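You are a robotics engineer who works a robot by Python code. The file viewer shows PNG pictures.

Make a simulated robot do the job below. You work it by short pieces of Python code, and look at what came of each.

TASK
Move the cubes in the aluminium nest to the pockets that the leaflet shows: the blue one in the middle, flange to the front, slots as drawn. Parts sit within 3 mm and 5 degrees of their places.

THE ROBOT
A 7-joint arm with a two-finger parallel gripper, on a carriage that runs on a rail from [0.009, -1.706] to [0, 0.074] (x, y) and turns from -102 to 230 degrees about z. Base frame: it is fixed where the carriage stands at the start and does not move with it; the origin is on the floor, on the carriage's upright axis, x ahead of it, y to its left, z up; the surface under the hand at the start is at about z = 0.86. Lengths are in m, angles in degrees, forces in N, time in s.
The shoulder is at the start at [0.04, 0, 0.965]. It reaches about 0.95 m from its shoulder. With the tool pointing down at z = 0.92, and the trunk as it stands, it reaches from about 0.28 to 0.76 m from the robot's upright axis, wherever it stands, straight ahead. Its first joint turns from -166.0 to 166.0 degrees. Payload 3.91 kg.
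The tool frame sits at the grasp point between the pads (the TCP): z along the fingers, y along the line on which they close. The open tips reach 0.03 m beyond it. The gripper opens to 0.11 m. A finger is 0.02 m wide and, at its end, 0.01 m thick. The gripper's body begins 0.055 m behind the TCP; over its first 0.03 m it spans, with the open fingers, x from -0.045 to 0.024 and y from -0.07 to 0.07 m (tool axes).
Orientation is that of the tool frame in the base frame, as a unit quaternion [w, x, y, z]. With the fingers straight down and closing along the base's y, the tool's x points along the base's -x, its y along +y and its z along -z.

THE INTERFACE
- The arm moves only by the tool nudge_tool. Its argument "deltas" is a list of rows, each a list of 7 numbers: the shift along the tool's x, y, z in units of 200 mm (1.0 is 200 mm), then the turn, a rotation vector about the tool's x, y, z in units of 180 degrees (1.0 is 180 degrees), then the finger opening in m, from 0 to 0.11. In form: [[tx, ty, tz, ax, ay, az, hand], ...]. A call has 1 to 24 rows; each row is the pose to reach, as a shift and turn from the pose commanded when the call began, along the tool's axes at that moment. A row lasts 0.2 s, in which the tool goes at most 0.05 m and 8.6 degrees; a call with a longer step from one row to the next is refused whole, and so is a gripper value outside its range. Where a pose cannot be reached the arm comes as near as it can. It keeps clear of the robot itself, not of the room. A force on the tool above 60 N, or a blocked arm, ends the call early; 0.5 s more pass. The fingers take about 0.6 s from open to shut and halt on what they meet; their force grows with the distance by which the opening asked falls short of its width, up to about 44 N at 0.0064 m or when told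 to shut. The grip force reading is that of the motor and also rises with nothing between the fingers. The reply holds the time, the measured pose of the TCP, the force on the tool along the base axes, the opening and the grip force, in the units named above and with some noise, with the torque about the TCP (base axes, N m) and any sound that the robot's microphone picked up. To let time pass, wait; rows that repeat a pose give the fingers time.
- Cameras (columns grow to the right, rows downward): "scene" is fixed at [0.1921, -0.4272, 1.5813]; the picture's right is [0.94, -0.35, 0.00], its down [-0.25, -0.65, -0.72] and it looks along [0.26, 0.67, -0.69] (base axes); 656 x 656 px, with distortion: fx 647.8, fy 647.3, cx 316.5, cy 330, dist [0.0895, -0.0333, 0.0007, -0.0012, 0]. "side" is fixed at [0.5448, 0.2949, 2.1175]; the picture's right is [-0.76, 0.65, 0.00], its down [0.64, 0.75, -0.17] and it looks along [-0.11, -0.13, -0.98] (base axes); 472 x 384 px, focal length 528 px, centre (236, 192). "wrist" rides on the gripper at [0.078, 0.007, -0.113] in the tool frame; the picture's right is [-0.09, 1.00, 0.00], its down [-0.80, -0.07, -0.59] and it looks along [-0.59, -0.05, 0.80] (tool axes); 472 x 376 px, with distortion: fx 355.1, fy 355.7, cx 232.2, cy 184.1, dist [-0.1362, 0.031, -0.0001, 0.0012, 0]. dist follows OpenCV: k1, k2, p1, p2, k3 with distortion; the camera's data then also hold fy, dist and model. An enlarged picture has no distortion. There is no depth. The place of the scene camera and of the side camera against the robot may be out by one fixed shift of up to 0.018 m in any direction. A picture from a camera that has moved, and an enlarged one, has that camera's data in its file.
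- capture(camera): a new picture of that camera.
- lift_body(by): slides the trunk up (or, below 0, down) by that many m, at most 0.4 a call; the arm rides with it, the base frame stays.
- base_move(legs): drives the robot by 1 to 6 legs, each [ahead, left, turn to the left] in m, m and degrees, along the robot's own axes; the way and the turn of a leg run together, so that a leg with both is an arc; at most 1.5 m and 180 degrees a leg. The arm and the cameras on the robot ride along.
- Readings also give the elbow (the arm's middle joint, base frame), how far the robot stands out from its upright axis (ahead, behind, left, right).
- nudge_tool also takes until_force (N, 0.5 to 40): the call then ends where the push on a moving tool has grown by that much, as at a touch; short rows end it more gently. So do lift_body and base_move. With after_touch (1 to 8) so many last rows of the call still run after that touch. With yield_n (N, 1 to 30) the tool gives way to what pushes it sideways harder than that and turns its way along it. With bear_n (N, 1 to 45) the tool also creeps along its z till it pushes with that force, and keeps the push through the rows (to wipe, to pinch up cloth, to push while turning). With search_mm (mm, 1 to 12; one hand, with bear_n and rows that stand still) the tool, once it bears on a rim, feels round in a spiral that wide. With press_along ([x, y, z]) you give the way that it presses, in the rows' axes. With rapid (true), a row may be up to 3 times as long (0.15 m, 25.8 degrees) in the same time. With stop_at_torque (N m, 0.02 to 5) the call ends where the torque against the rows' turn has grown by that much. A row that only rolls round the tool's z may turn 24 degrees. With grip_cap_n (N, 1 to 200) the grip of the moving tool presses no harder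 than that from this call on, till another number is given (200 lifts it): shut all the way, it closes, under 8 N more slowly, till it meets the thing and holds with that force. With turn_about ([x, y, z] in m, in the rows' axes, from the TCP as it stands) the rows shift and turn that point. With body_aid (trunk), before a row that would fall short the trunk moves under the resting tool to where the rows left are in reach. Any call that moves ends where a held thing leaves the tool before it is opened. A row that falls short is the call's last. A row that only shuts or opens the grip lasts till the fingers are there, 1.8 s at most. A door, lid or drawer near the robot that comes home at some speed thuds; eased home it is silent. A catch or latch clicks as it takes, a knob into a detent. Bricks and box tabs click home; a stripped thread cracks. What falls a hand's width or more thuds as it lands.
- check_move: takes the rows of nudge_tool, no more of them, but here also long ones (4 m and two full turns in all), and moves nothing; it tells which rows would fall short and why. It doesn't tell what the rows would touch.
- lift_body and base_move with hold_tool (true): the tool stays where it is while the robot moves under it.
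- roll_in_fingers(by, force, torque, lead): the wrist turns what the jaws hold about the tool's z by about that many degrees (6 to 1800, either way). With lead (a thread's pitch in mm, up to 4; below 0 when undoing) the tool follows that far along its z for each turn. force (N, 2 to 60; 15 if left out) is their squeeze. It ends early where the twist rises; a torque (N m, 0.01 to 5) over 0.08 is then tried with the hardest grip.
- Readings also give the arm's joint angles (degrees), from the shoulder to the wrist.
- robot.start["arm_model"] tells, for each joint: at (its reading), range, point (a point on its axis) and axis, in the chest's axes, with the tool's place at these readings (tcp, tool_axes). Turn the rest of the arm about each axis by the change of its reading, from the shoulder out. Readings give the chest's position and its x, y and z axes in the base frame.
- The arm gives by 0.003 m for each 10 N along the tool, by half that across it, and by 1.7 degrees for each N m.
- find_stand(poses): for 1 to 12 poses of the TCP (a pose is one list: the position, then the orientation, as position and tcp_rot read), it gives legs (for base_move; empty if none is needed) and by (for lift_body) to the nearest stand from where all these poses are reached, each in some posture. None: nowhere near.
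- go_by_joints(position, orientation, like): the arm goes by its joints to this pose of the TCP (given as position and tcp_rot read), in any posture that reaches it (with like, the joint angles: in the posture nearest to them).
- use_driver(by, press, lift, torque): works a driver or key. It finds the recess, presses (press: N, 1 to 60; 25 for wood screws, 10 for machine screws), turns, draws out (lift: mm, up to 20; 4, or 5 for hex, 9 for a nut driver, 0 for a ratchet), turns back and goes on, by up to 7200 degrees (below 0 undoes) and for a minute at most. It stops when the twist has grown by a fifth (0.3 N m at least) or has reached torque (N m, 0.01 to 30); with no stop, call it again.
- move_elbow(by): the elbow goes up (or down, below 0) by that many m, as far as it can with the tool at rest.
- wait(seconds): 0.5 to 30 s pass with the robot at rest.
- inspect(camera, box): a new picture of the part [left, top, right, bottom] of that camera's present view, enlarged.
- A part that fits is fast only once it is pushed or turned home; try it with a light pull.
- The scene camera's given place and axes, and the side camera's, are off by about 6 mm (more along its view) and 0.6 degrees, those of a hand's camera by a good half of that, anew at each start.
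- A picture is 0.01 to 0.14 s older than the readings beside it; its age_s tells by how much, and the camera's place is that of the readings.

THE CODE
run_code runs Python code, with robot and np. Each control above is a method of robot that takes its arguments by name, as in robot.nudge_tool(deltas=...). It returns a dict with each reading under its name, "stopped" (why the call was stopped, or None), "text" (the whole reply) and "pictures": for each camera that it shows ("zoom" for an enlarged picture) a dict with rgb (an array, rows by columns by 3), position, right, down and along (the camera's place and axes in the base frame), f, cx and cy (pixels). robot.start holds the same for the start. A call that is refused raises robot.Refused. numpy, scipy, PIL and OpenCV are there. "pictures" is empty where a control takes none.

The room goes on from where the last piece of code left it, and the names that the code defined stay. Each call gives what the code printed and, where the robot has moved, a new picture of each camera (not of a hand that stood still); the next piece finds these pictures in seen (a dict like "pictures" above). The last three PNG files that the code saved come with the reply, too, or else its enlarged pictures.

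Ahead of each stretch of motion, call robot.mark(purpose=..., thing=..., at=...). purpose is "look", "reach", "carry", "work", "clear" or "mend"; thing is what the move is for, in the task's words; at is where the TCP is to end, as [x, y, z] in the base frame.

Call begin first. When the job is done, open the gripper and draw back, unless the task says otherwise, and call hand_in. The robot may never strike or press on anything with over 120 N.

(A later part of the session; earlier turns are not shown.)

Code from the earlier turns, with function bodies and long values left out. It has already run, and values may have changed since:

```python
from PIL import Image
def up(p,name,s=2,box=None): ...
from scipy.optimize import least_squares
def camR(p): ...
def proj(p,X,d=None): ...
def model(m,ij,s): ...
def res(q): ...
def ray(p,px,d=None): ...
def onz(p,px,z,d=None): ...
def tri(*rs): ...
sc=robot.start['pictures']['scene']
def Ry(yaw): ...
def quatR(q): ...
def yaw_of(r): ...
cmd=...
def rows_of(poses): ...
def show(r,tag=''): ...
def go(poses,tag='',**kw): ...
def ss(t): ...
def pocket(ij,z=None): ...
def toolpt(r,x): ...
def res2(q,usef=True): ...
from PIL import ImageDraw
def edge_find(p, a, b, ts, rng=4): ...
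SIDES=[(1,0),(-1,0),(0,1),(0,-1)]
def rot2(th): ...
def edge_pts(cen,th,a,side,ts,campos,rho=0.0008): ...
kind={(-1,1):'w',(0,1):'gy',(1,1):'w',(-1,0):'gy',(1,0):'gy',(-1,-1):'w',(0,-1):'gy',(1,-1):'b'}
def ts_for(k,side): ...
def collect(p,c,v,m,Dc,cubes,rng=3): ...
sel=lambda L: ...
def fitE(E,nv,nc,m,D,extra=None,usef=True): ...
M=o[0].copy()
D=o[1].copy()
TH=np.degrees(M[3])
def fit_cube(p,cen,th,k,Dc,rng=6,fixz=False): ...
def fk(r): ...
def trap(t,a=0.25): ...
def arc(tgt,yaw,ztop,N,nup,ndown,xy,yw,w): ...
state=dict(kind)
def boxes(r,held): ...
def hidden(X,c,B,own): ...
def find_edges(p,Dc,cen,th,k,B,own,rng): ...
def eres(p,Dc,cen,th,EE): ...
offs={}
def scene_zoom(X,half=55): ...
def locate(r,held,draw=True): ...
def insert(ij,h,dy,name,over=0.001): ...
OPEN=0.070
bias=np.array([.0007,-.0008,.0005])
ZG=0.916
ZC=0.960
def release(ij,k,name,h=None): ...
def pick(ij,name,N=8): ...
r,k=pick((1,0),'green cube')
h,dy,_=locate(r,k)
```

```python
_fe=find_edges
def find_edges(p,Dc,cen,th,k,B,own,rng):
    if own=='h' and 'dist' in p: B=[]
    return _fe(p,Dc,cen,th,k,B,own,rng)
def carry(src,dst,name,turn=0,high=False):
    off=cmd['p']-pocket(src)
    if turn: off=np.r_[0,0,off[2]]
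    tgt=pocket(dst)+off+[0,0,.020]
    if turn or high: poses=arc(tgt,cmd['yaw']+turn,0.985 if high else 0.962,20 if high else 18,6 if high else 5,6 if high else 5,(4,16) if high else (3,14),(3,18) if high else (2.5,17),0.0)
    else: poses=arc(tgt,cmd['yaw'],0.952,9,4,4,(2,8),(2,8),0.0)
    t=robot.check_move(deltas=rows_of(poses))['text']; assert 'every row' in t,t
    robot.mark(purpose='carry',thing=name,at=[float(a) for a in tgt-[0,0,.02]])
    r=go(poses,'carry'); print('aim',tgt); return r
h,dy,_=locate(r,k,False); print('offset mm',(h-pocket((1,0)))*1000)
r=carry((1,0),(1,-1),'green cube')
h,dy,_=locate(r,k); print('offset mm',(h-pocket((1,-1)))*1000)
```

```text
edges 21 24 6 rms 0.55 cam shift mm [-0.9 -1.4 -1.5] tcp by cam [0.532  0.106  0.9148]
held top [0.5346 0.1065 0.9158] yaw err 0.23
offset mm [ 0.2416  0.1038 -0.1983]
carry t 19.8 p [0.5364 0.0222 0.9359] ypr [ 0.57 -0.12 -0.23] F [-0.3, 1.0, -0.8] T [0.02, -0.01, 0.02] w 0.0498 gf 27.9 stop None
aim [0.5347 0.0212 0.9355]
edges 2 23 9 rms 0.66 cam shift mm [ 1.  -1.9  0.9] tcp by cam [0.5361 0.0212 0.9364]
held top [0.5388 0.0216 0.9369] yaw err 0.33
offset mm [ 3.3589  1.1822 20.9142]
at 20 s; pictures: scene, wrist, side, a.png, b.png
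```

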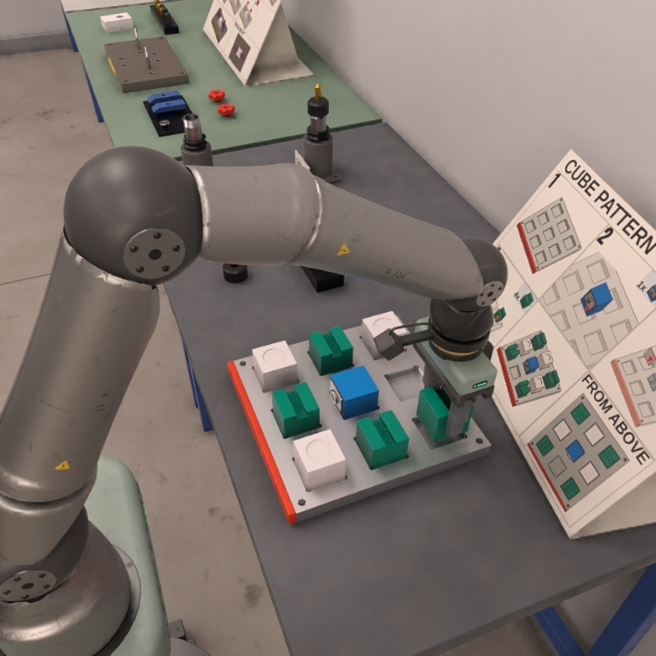

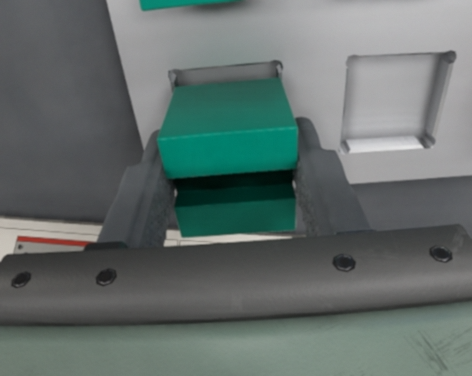

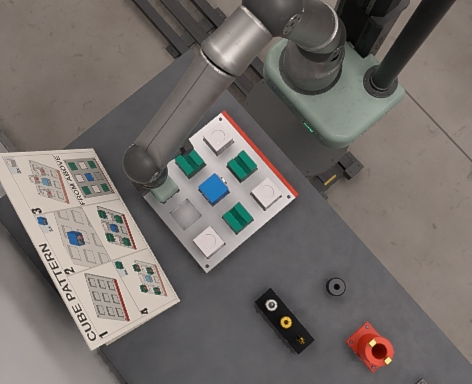

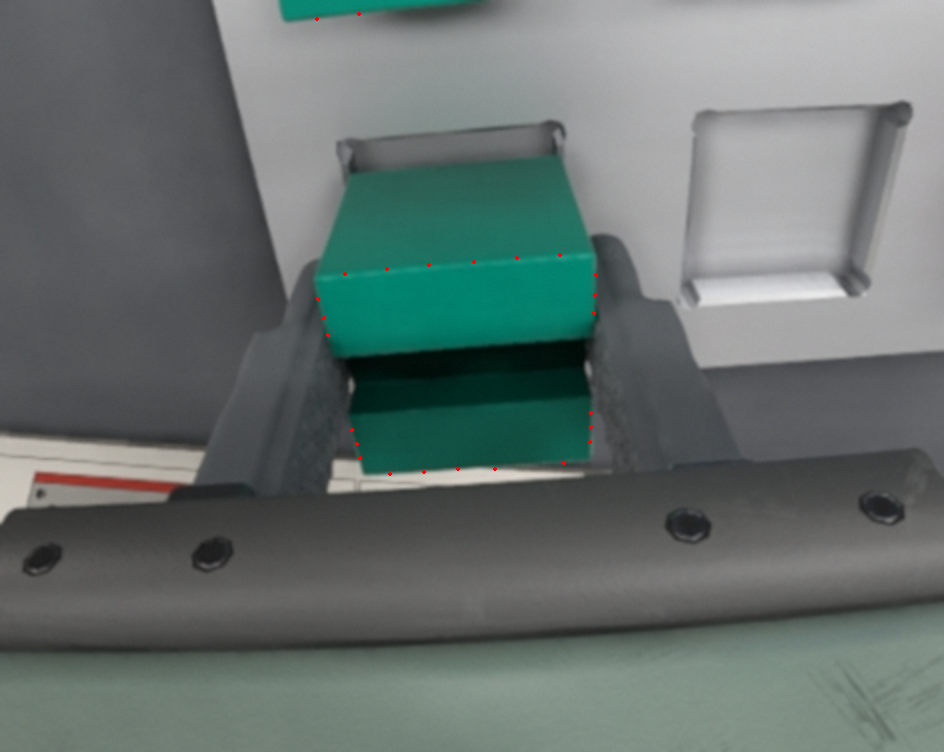

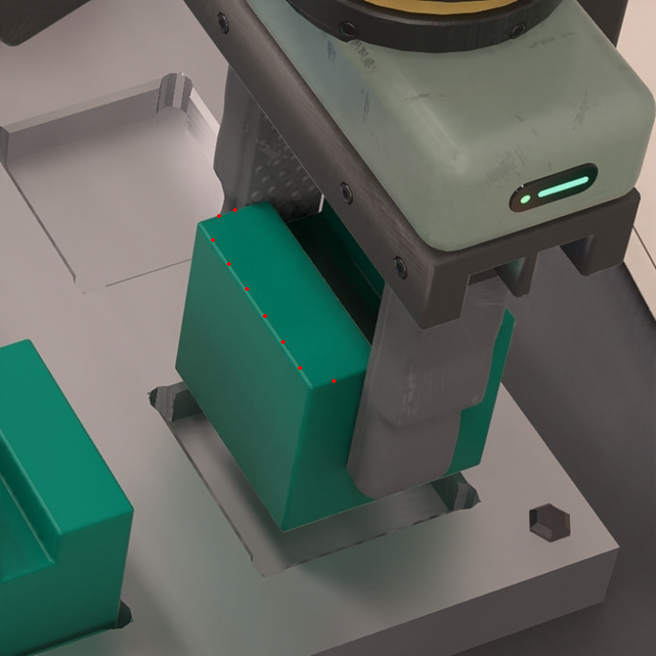

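```python
r=insert((1,-1),h-[.0004,.0002,0],dy,'green cube')
h,dy,_=locate(r,k); print('offset mm',(h-pocket((1,-1)))*1000)
```

```text
insert t 21.2 p [0.5323 0.0204 0.9152] ypr [ 0.46 -0.23  0.  ] F [1.0, -1.1, 5.5] T [0.13, 0.15, -0.03] w 0.0498 gf 28.0 stop None
aim [0.5318 0.0202 0.9136]
edges 10 24 4 rms 0.38 cam shift mm [ 0.1 -0.1 -0.2] tcp by cam [0.532  0.0193 0.9156]
held top [0.5347 0.02   0.9161] yaw err 0.11
offset mm [-0.7061 -0.3395  0.1143]
at 21 s; pictures: scene, wrist, side, a.png, b.png
```

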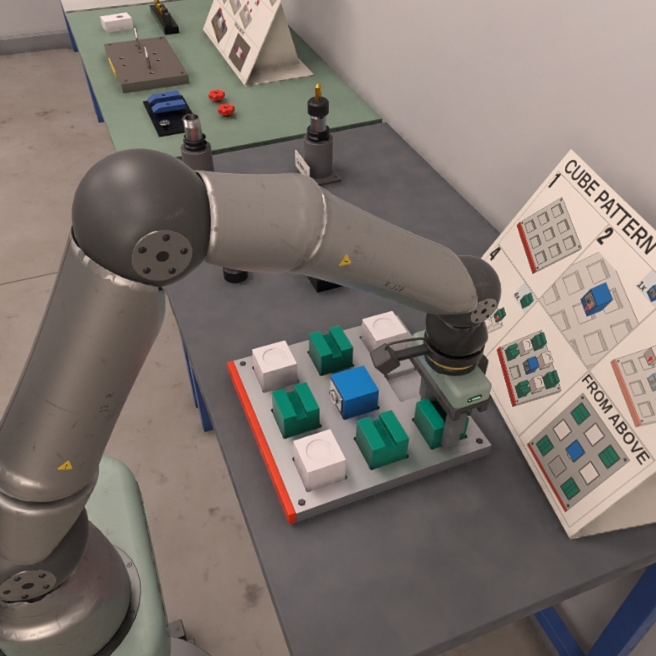

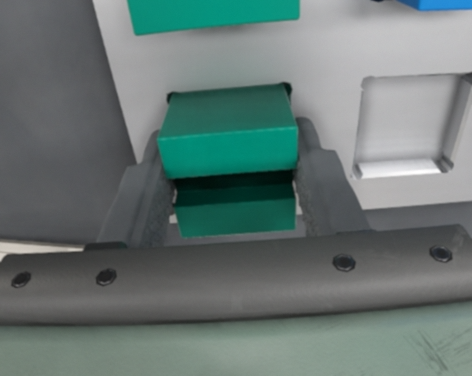

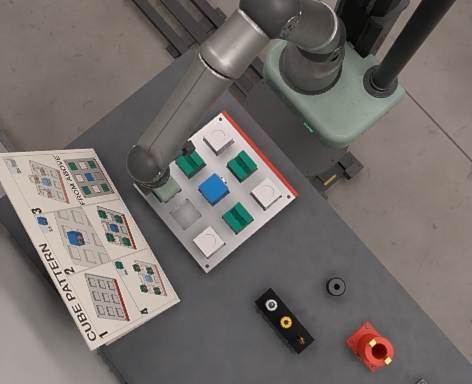

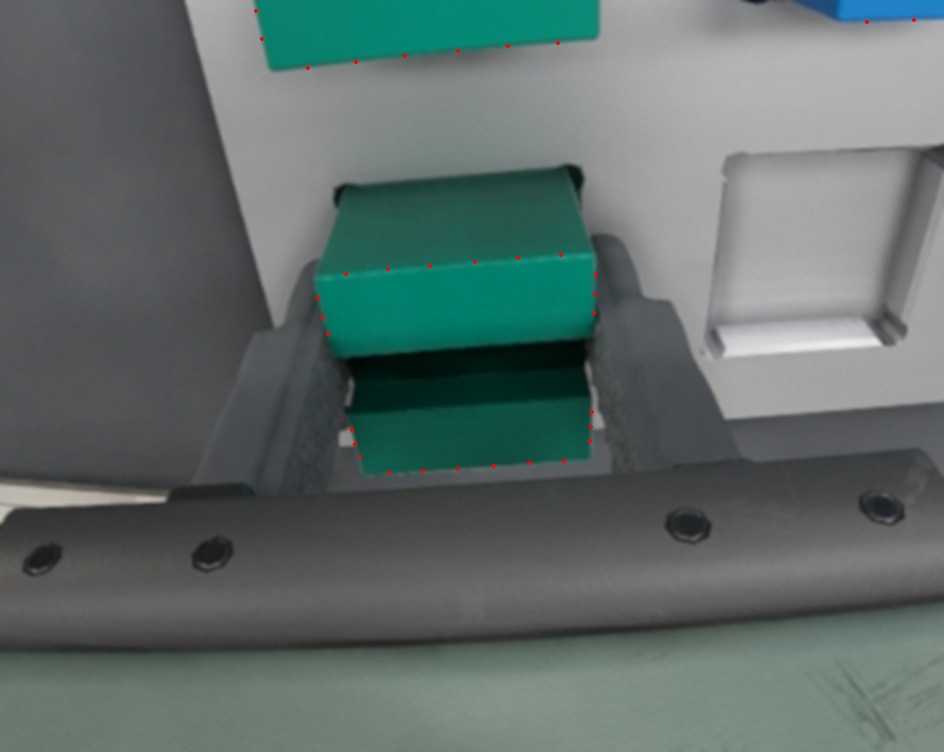

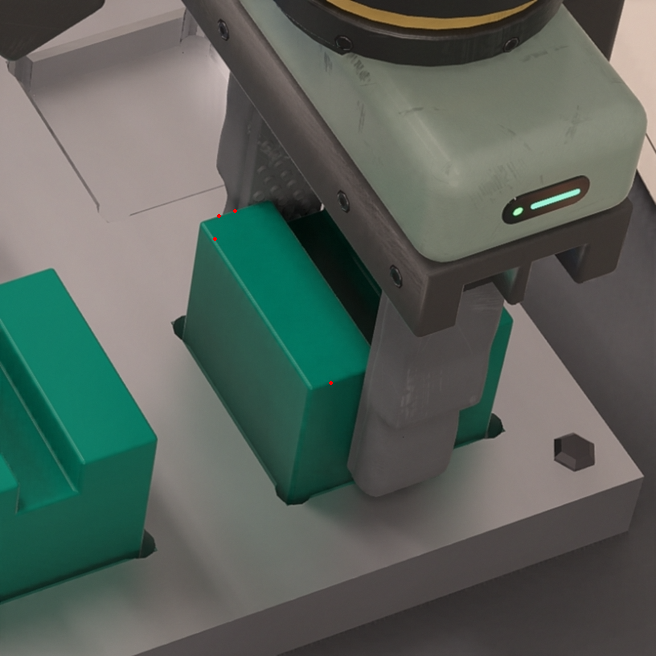

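```python
bias=np.array([-.0003,-.0006,.0003])
r=release((1,-1),'gy','green cube',h)
r,k=pick((1,1),'white cube',N=10)
h,dy,_=locate(r,k,False); print('offset mm',(h-pocket((1,1)))*1000)
assert abs(r['gripper_width']-.05)<.002 and np.linalg.norm(r['contact_force'])<8
r=carry((1,1),(1,0),'white cube')
h,dy,_=locate(r,k); print('offset mm',(h-pocket((1,0)))*1000)
```

```text
release t 23.1 p [0.5322 0.0226 0.961 ] ypr [ 0.57 -0.12 -0.11] F [-0.7, 0.1, -0.3] T [0.02, 0.02, -0.01] w 0.07 gf 0.2 stop None
reach t 25.4 p [0.5361 0.1937 0.9133] ypr [ 0.57 -0.12 -0.11] F [-0.3, -0.2, -0.4] T [-0.04, -0.01, 0.0] w 0.07 gf 0.0 stop None
aim [0.5336 0.193  0.9157]
grip t 27.2 p [0.5339 0.1937 0.9133] ypr [ 0.57 -0.   -0.23] F [-1.2, -2.5, 0.1] T [-0.04, -0.01, 0.01] w 0.0496 gf 26.6 stop None
edges 8 21 9 rms 0.48 cam shift mm [-0.9 -1.5 -0.1] tcp by cam [0.5326 0.1926 0.9132]
held top [0.5324 0.1931 0.9162] yaw err 0.08
offset mm [-0.9224  0.7253  0.1942]
carry t 29.4 p [0.5357 0.1056 0.9345] ypr [ 0.57 -0.   -0.11] F [-0.9, 0.9, -1.5] T [0.02, 0.05, 0.04] w 0.0496 gf 26.3 stop None
aim [0.5347 0.107  0.9357]
edges 20 24 8 rms 0.59 cam shift mm [-1.  -0.8 -1.1] tcp by cam [0.5348 0.105  0.9333]
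held top [0.5345 0.1053 0.9363] yaw err 0.01
offset mm [ 0.1431 -1.0922 20.2736]
at 29 s; pictures: scene, wrist, side, a.png, b.png
```

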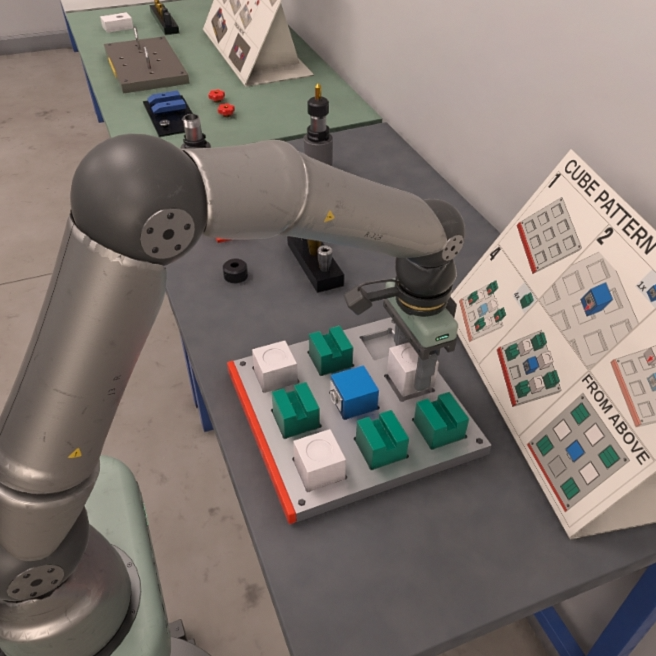

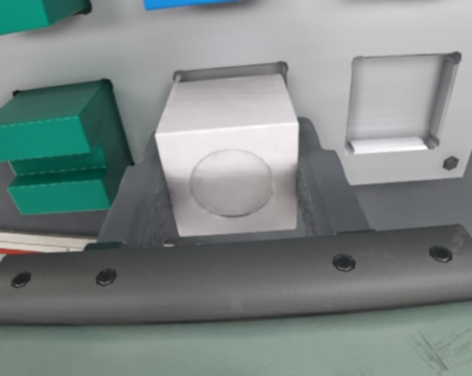

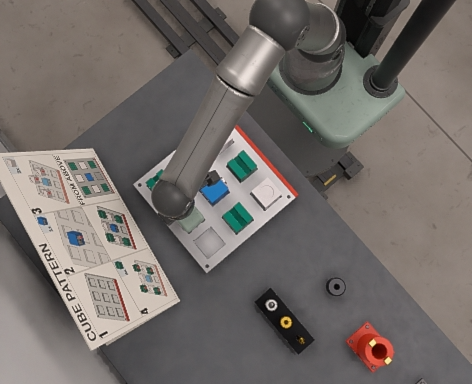

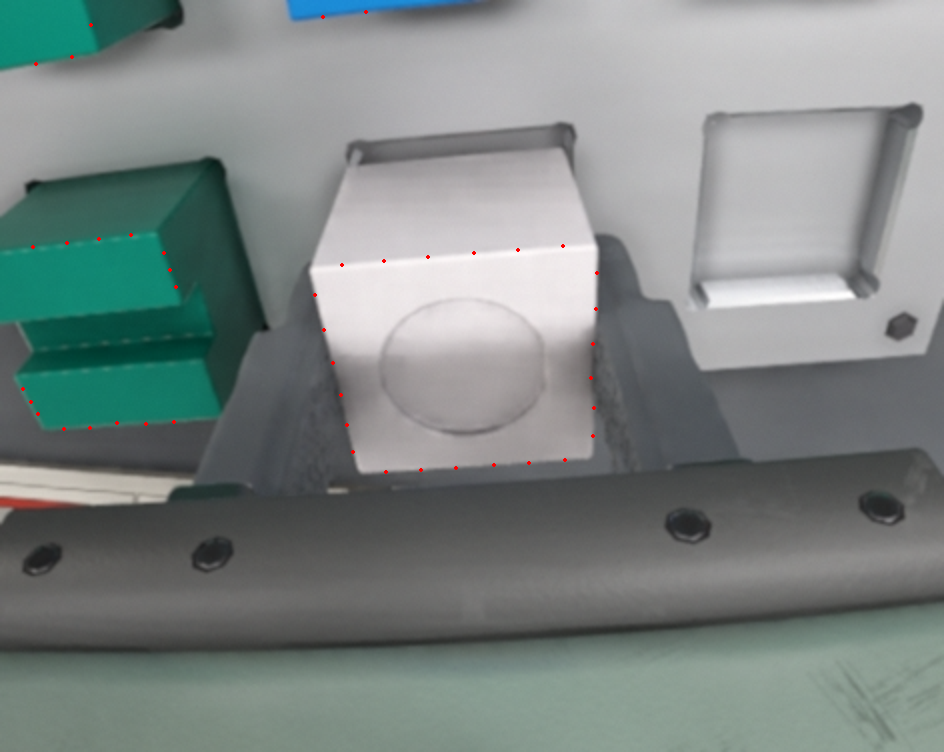

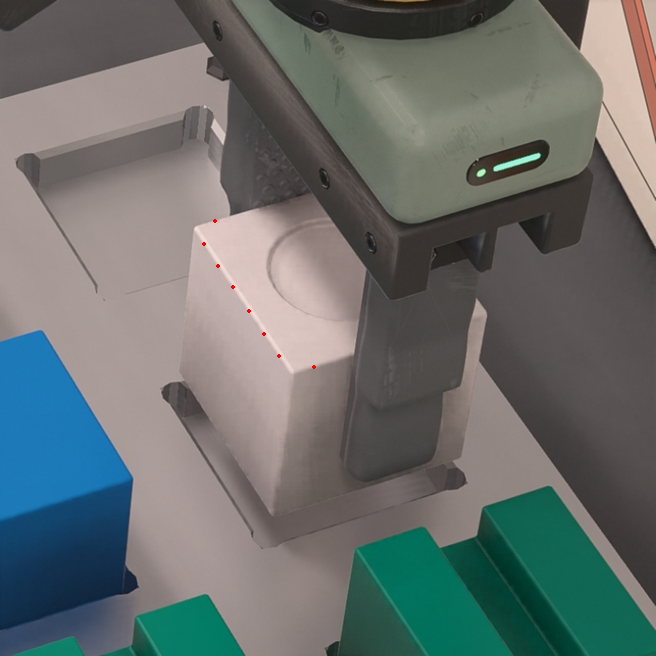

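```python
def seat(ij,k,name,h,dy):
    r=insert(ij,h,dy,name,over=0.0007)
    h,dy,_=locate(r,k,False); e=(h-pocket(ij))*1000; print('seated offset mm',e)
    assert abs(e[2])<1.2 and np.abs(e[:2]).max()<2,'not seated'
    return release(ij,k,name,h)
def fetch(src,dst,name,N=8,turn=0,high=False):
    r,k=pick(src,name,N)
    h,dy,_=locate(r,k,False); print('gripped offset mm',(h-pocket(src))*1000)
    assert abs(r['gripper_width']-.05)<.002 and np.linalg.norm(r['contact_force'])<10
    r=carry(src,dst,name,turn,high)
    if turn and k=='gy': k='gx'
    h,dy,_=locate(r,k); print('hover offset mm',(h-pocket(dst))*1000)
    return r,k,h,dy
r=seat((1,0),'w','white cube',h-[.0002,0,0],dy)
r,k,h,dy=fetch((0,1),(1,1),'green cube')
```

```text
insert t 31.0 p [0.5356 0.1086 0.9152] ypr [ 0.57 -0.12 -0.34] F [0.6, -2.1, -1.3] T [-0.08, 0.0, 0.0] w 0.0496 gf 26.7 stop None
aim [0.5347 0.1081 0.9147]
edges 16 23 10 rms 0.57 cam shift mm [-0.2 -1.9 -1. ] tcp by cam [0.5345 0.1069 0.9149]
held top [0.5342 0.1075 0.9175] yaw err 0.04
seated offset mm [-0.1669  1.1171  1.5308]
Traceback (most recent call last):
  File "code21", line 15, in <module>
    r=seat((1,0),'w','white cube',h-[.0002,0,0],dy)
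  File "code21", line 5, in seat
    assert abs(e[2])<1.2 and np.abs(e[:2]).max()<2,'not seated'
           ^^^^^^^^^^^^^^^^^^^^^^^^^^^^^^^^^^^^^^^
AssertionError: not seated
at 31 s; pictures: scene, wrist, side, 067_zoom.png
```

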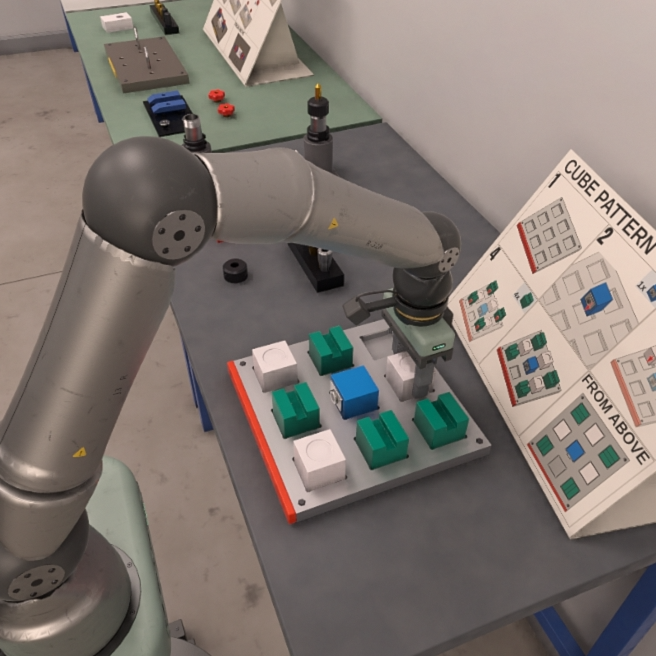

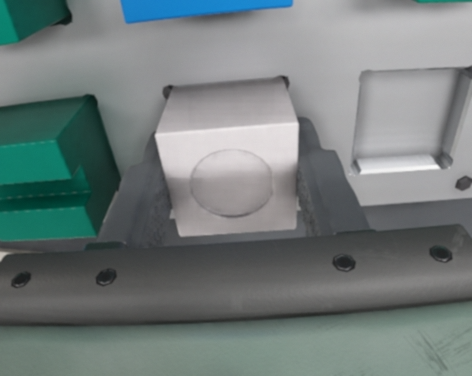

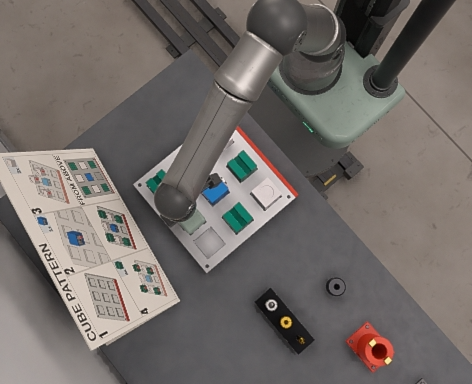

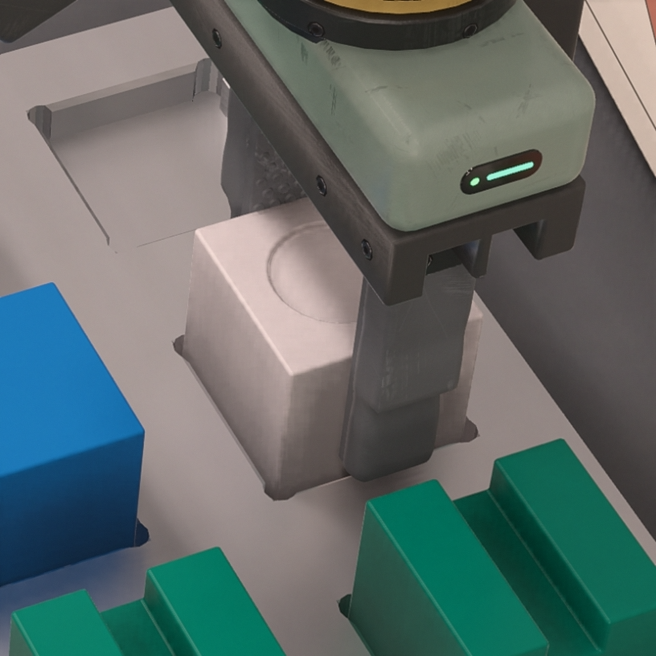

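```python
tgt=cmd['p']+[0,-.0007,-.002]
robot.mark(purpose='carry',thing='white cube',at=[float(a) for a in tgt])
r=go([(tgt,cmd['yaw'],0.0)],'seat',until_force=8)
h,dy,_=locate(r,'w',False); e=(h-pocket((1,0)))*1000; print(e); assert abs(e[2])<1.5
r=release((1,0),'w','white cube',h)
def seat(ij,k,name,h,dy,g=0.65):
    e=h-pocket(ij); e[:2]*=g
    r=insert(ij,pocket(ij)+e,dy,name,over=0.0015)
    h,dy,_=locate(r,k,False); e=(h-pocket(ij))*1000; print('seated offset mm',e)
    assert abs(e[2])<1.6 and np.abs(e[:2]).max()<2,'not seated'
    return release(ij,k,name,h)
r,k,h,dy=fetch((0,1),(1,1),'green cube',N=9)
```

```text
seat t 31.4 p [0.5358 0.1074 0.915 ] ypr [ 0.57 -0.   -0.23] F [-0.4, -2.5, 1.2] T [-0.04, 0.05, 0.03] w 0.0496 gf 26.8 stop None
edges 15 23 8 rms 0.53 cam shift mm [-0.5 -1.5 -0. ] tcp by cam [0.5348 0.107  0.9133]
held top [0.5345 0.1074 0.916 ] yaw err 0.07
[0.1574 1.0232 0.0416]
release t 32.9 p [0.5368 0.1078 0.9608] ypr [ 0.57 -0.   -0.11] F [-0.5, -0.1, -0.3] T [-0.02, -0.02, -0.04] w 0.0697 gf 0.0 stop None
reach t 35.1 p [0.4455 0.195  0.9144] ypr [ 0.57 -0.   -0.23] F [-0.3, -0.3, 0.1] T [-0.02, 0.02, 0.03] w 0.0697 gf 0.0 stop None
aim [0.4476 0.1919 0.9157]
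grip t 36.5 p [0.4474 0.1933 0.9144] ypr [ 0.46 -0.23 -0.57] F [-0.6, -3.4, 0.5] T [-0.12, -0.02, 0.06] w 0.0498 gf 26.9 stop None
edges 18 24 11 rms 0.49 cam shift mm [-0.7 -2.   0.7] tcp by cam [0.4458 0.1917 0.9145]
held top [0.4481 0.1925 0.9157] yaw err 0.05
gripped offset mm [ 0.7738  1.1591 -0.2393]
carry t 38.8 p [0.5331 0.1937 0.9361] ypr [ 0.57 -0.23 -0.34] F [0.2, -0.2, -0.8] T [0.03, -0.02, -0.02] w 0.0498 gf 26.7 stop None
aim [0.5336 0.193  0.9357]
edges 20 24 10 rms 0.59 cam shift mm [ 0.3 -0.9 -0.4] tcp by cam [0.5331 0.1919 0.9365]
held top [0.5355 0.1928 0.937 ] yaw err -0.09
hover offset mm [ 2.1354  0.372  21.0294]
at 39 s; pictures: scene, wrist, side, a.png, b.png
```

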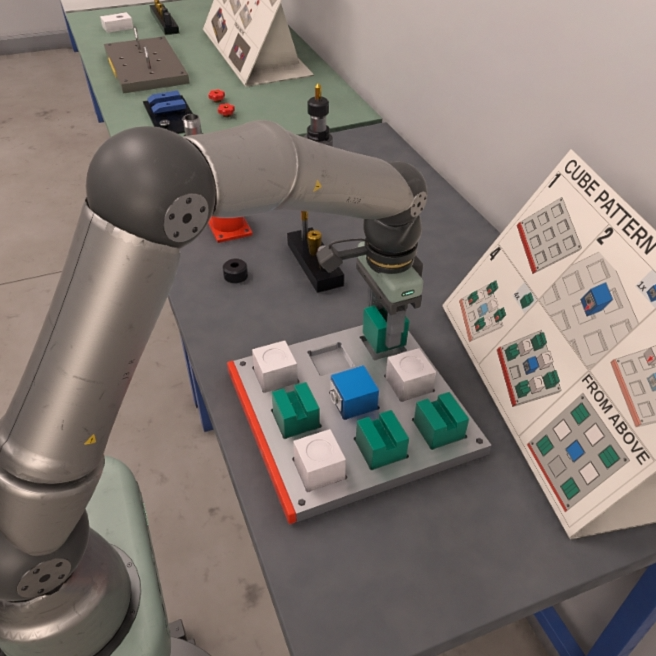

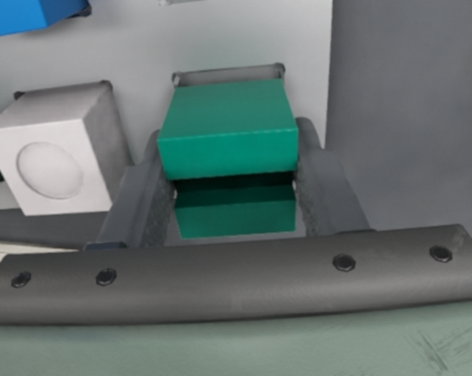

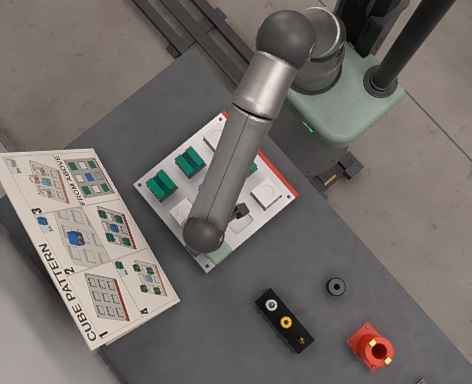

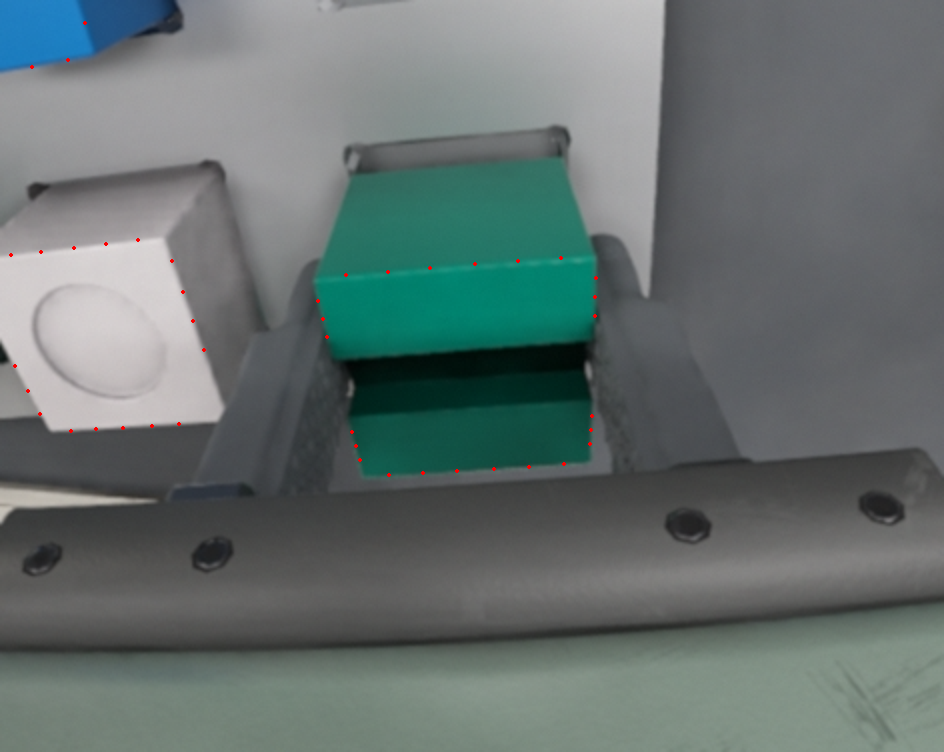

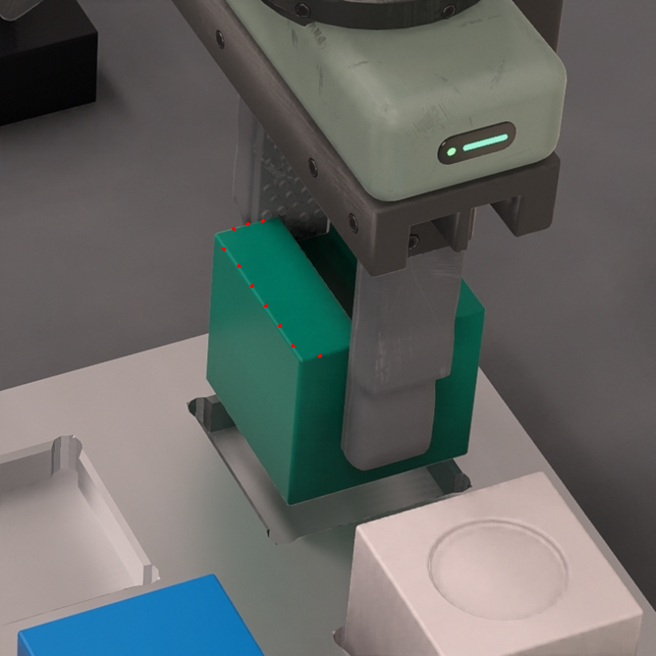

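```python
r=seat((1,1),'gy','green cube',h+[0,.0003,0],dy,g=0.9)
bias=np.array([-.0005,.0002,-.0003])
r,k,h,dy=fetch((-1,1),(0,1),'white cube',N=10)
```

```text
insert t 40.2 p [0.5333 0.1933 0.9153] ypr [ 0.57 -0.23 -0.23] F [-1.5, -1.3, 3.7] T [0.1, 0.06, 0.02] w 0.0498 gf 26.3 stop None
aim [0.5317 0.1924 0.9132]
edges 9 24 10 rms 0.57 cam shift mm [-0.3 -1.5  0.5] tcp by cam [0.5315 0.1923 0.9147]
held top [0.5343 0.1925 0.9157] yaw err -0.15
seated offset mm [ 0.9418  0.1662 -0.2581]
release t 42.0 p [0.531  0.1934 0.9601] ypr [ 0.57 -0.23 -0.34] F [0.0, -0.4, -0.3] T [0.01, 0.02, -0.02] w 0.0698 gf 0.0 stop None
reach t 44.4 p [0.362  0.1896 0.9156] ypr [ 0.57 -0.23 -0.34] F [-0.5, -0.5, -0.7] T [-0.01, 0.04, 0.04] w 0.0698 gf 0.1 stop None
aim [0.3618 0.1901 0.9163]
grip t 45.4 p [0.3616 0.1911 0.9164] ypr [ 0.46 -0.34  0.12] F [1.3, 5.3, 0.1] T [0.13, -0.03, -0.04] w 0.05 gf 29.7 stop None
edges 6 20 8 rms 0.65 cam shift mm [-0.7 -2.3 -1.3] tcp by cam [0.3609 0.189  0.9156]
held top [0.3615 0.1892 0.9162] yaw err -0.19
gripped offset mm [ 0.1915 -1.0386  0.2348]
carry t 47.7 p [0.4478 0.191  0.9354] ypr [ 0.57 -0.23 -0.23] F [0.4, -1.0, -2.0] T [-0.03, 0.02, -0.02] w 0.0499 gf 28.9 stop None
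aim [0.4478 0.1911 0.9363]
edges 22 21 9 rms 0.63 cam shift mm [-0.9 -2.2  1. ] tcp by cam [0.4463 0.1897 0.9357]
held top [0.4467 0.1898 0.9369] yaw err -0.02
hover offset mm [-0.5743 -1.5284 20.9078]
at 48 s; pictures: scene, wrist, side, a.png, b.png
```

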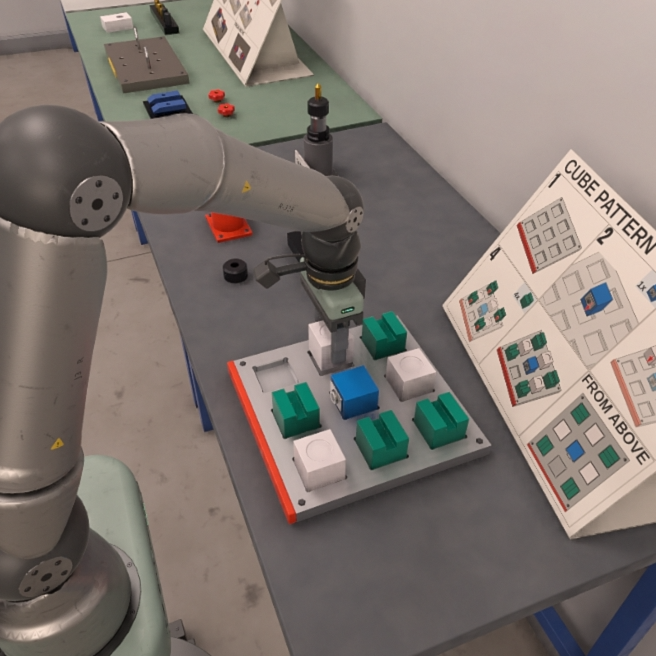

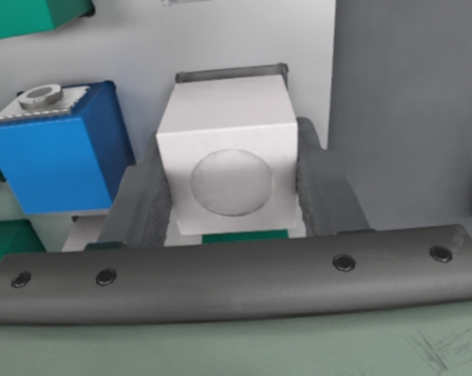

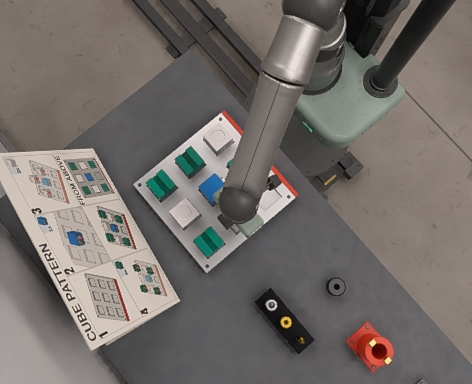

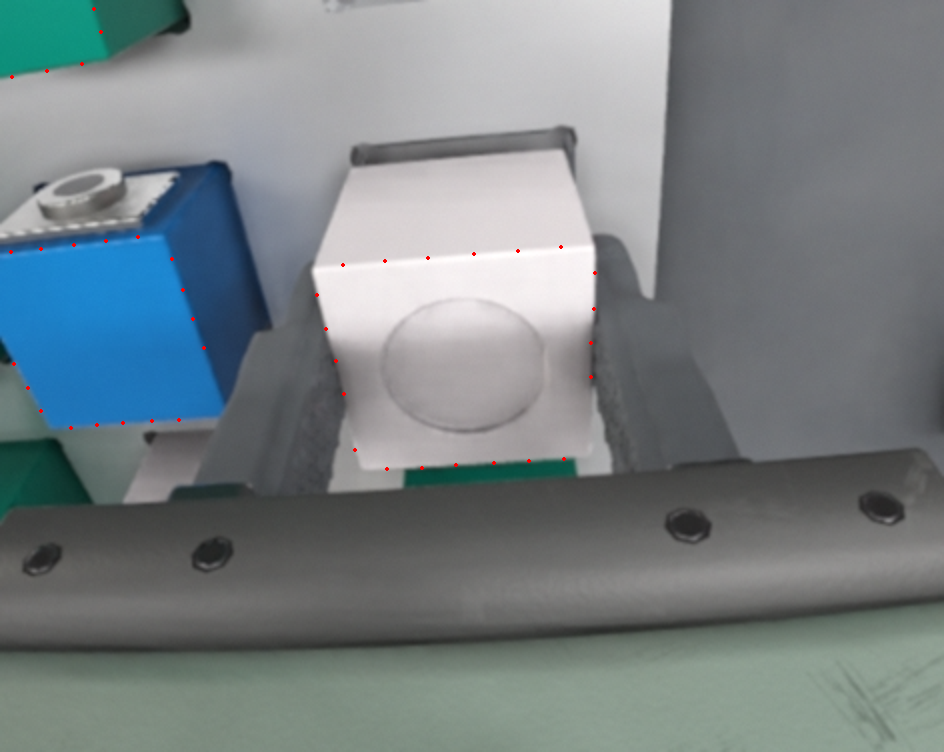

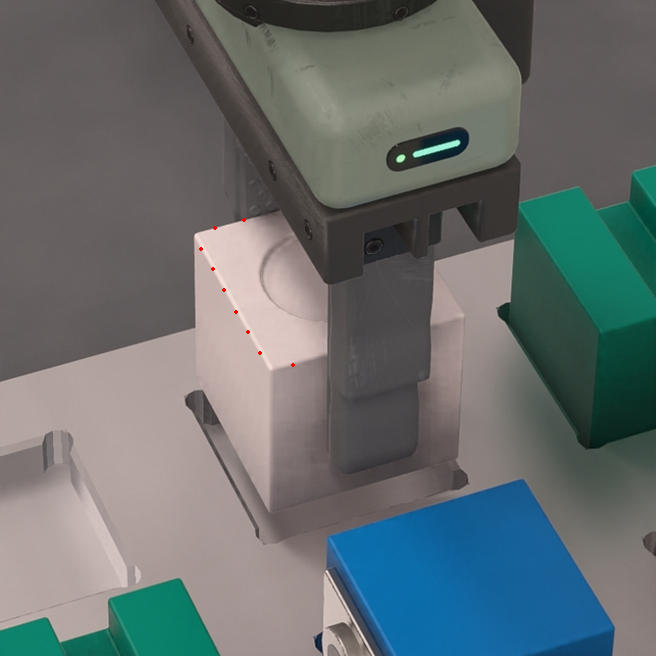

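```python
r=seat((0,1),'w','white cube',h,dy,g=0.75)
bias=np.array([0,.0002,-.0003])
tgt=pocket((0,-1),ZG)-bias
poses=arc(tgt,TH-90,ZC+.012,18,3,5,(0,13),(0,14.2),OPEN)
t=robot.check_move(deltas=rows_of(poses))['text']; assert 'every row' in t,t
robot.mark(purpose='reach',thing='green cube',at=[float(a) for a in tgt])
r=go(poses,'reach'); print('aim',tgt)
assert not r['stopped'] and np.linalg.norm(r['contact_force'])<3.5
r=go([(tgt,TH-90,0.0)],'grip'); k=state.pop((0,-1))
h,dy,tc=locate(r,k); print('gripped offset mm',(h-pocket((0,-1)))*1000,'in hand',(h-tc)*1000)
```

```text
insert t 49.1 p [0.448  0.1924 0.9152] ypr [ 0.57 -0.12 -0.23] F [-2.2, 0.1, 1.5] T [-0.06, 0.0, -0.01] w 0.0499 gf 29.6 stop None
aim [0.4482 0.1923 0.9139]
edges 11 22 9 rms 0.57 cam shift mm [-0.9 -1.7 -1.1] tcp by cam [0.4476 0.1913 0.9153]
held top [0.448  0.1913 0.9162] yaw err -0.05
seated offset mm [ 0.7279 -0.0137  0.1621]
release t 50.9 p [0.451  0.1915 0.9585] ypr [ 0.57 -0.23 -0.23] F [-0.2, 0.8, 0.1] T [-0.01, -0.04, 0.0] w 0.0697 gf 0.1 stop None
reach t 54.8 p [0.4504 0.02   0.9173] ypr [-89.03   0.24  -0.08] F [0.0, 0.0, -0.3] T [-0.02, 0.02, -0.01] w 0.0697 gf 0.1 stop None
aim [0.4494 0.0191 0.9163]
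grip t 56.2 p [0.4503 0.0199 0.9176] ypr [-89.11   0.16  -0.16] F [-0.9, 0.1, 0.8] T [-0.02, 0.0, -0.03] w 0.0498 gf 26.3 stop None
edges 24 24 2 rms 0.44 cam shift mm [ 0.1 -1.2 -0.3] tcp by cam [0.4496 0.019  0.9168]
held top [0.4502 0.0192 0.9155] yaw err 0.62
gripped offset mm [ 0.7189 -0.0852 -0.5179] in hand [ 0.5896  0.2073 -1.3732]
at 56 s; pictures: scene, wrist, side, a.png, b.png
```

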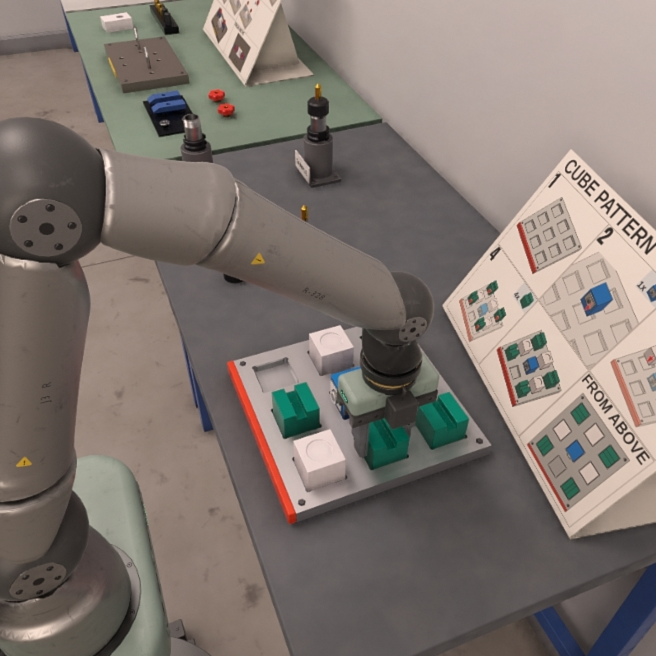

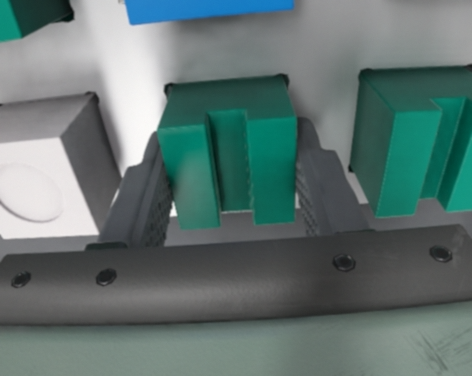

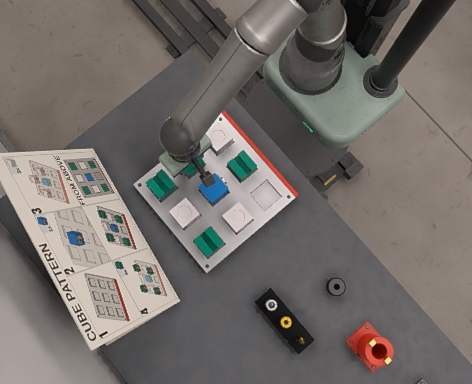

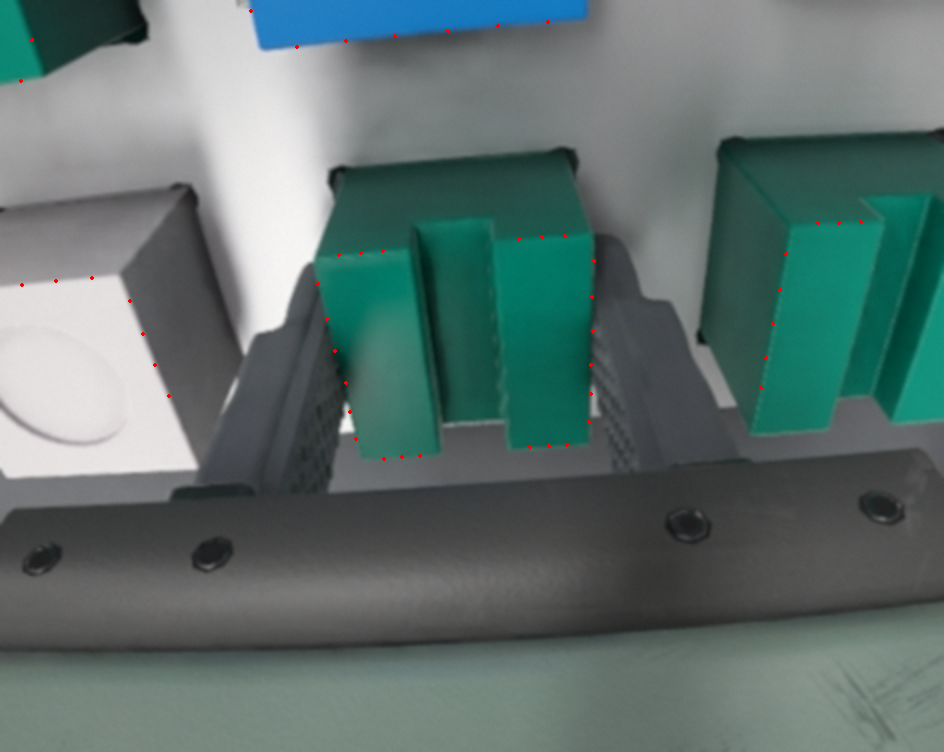

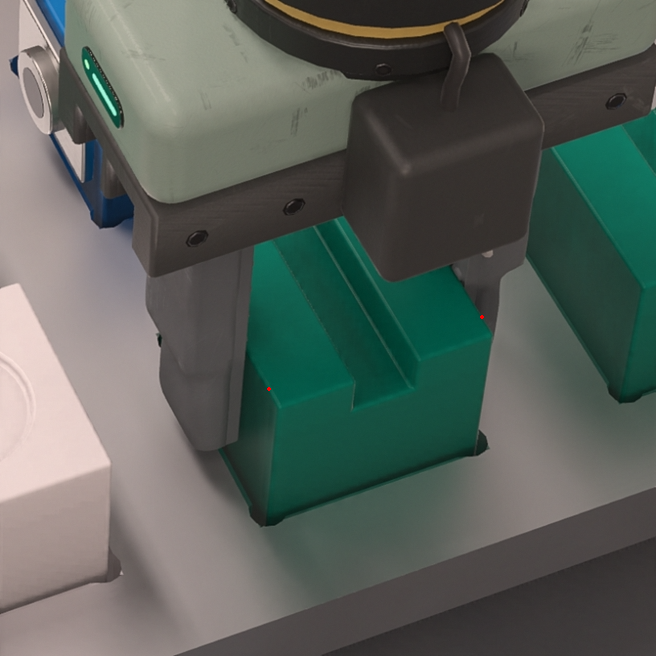

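```python
r=carry((0,-1),(-1,1),'green cube',turn=90,high=True); k='gx'
h,dy,_=locate(r,k); print('hover offset mm',(h-pocket((-1,1)))*1000)
```

```text
carry t 60.5 p [0.3619 0.1915 0.9348] ypr [ 0.57 -0.   -0.11] F [-0.9, 0.3, -0.8] T [-0.01, -0.01, -0.01] w 0.0498 gf 26.2 stop None
aim [0.3613 0.1903 0.9363]
edges 16 24 8 rms 0.47 cam shift mm [-1.2 -1.7 -0.5] tcp by cam [0.3612 0.1892 0.9354]
held top [0.361  0.1892 0.934 ] yaw err 0.19
hover offset mm [-0.3537 -1.0279 17.9643]
at 61 s; pictures: scene, wrist, side, a.png, b.png
```

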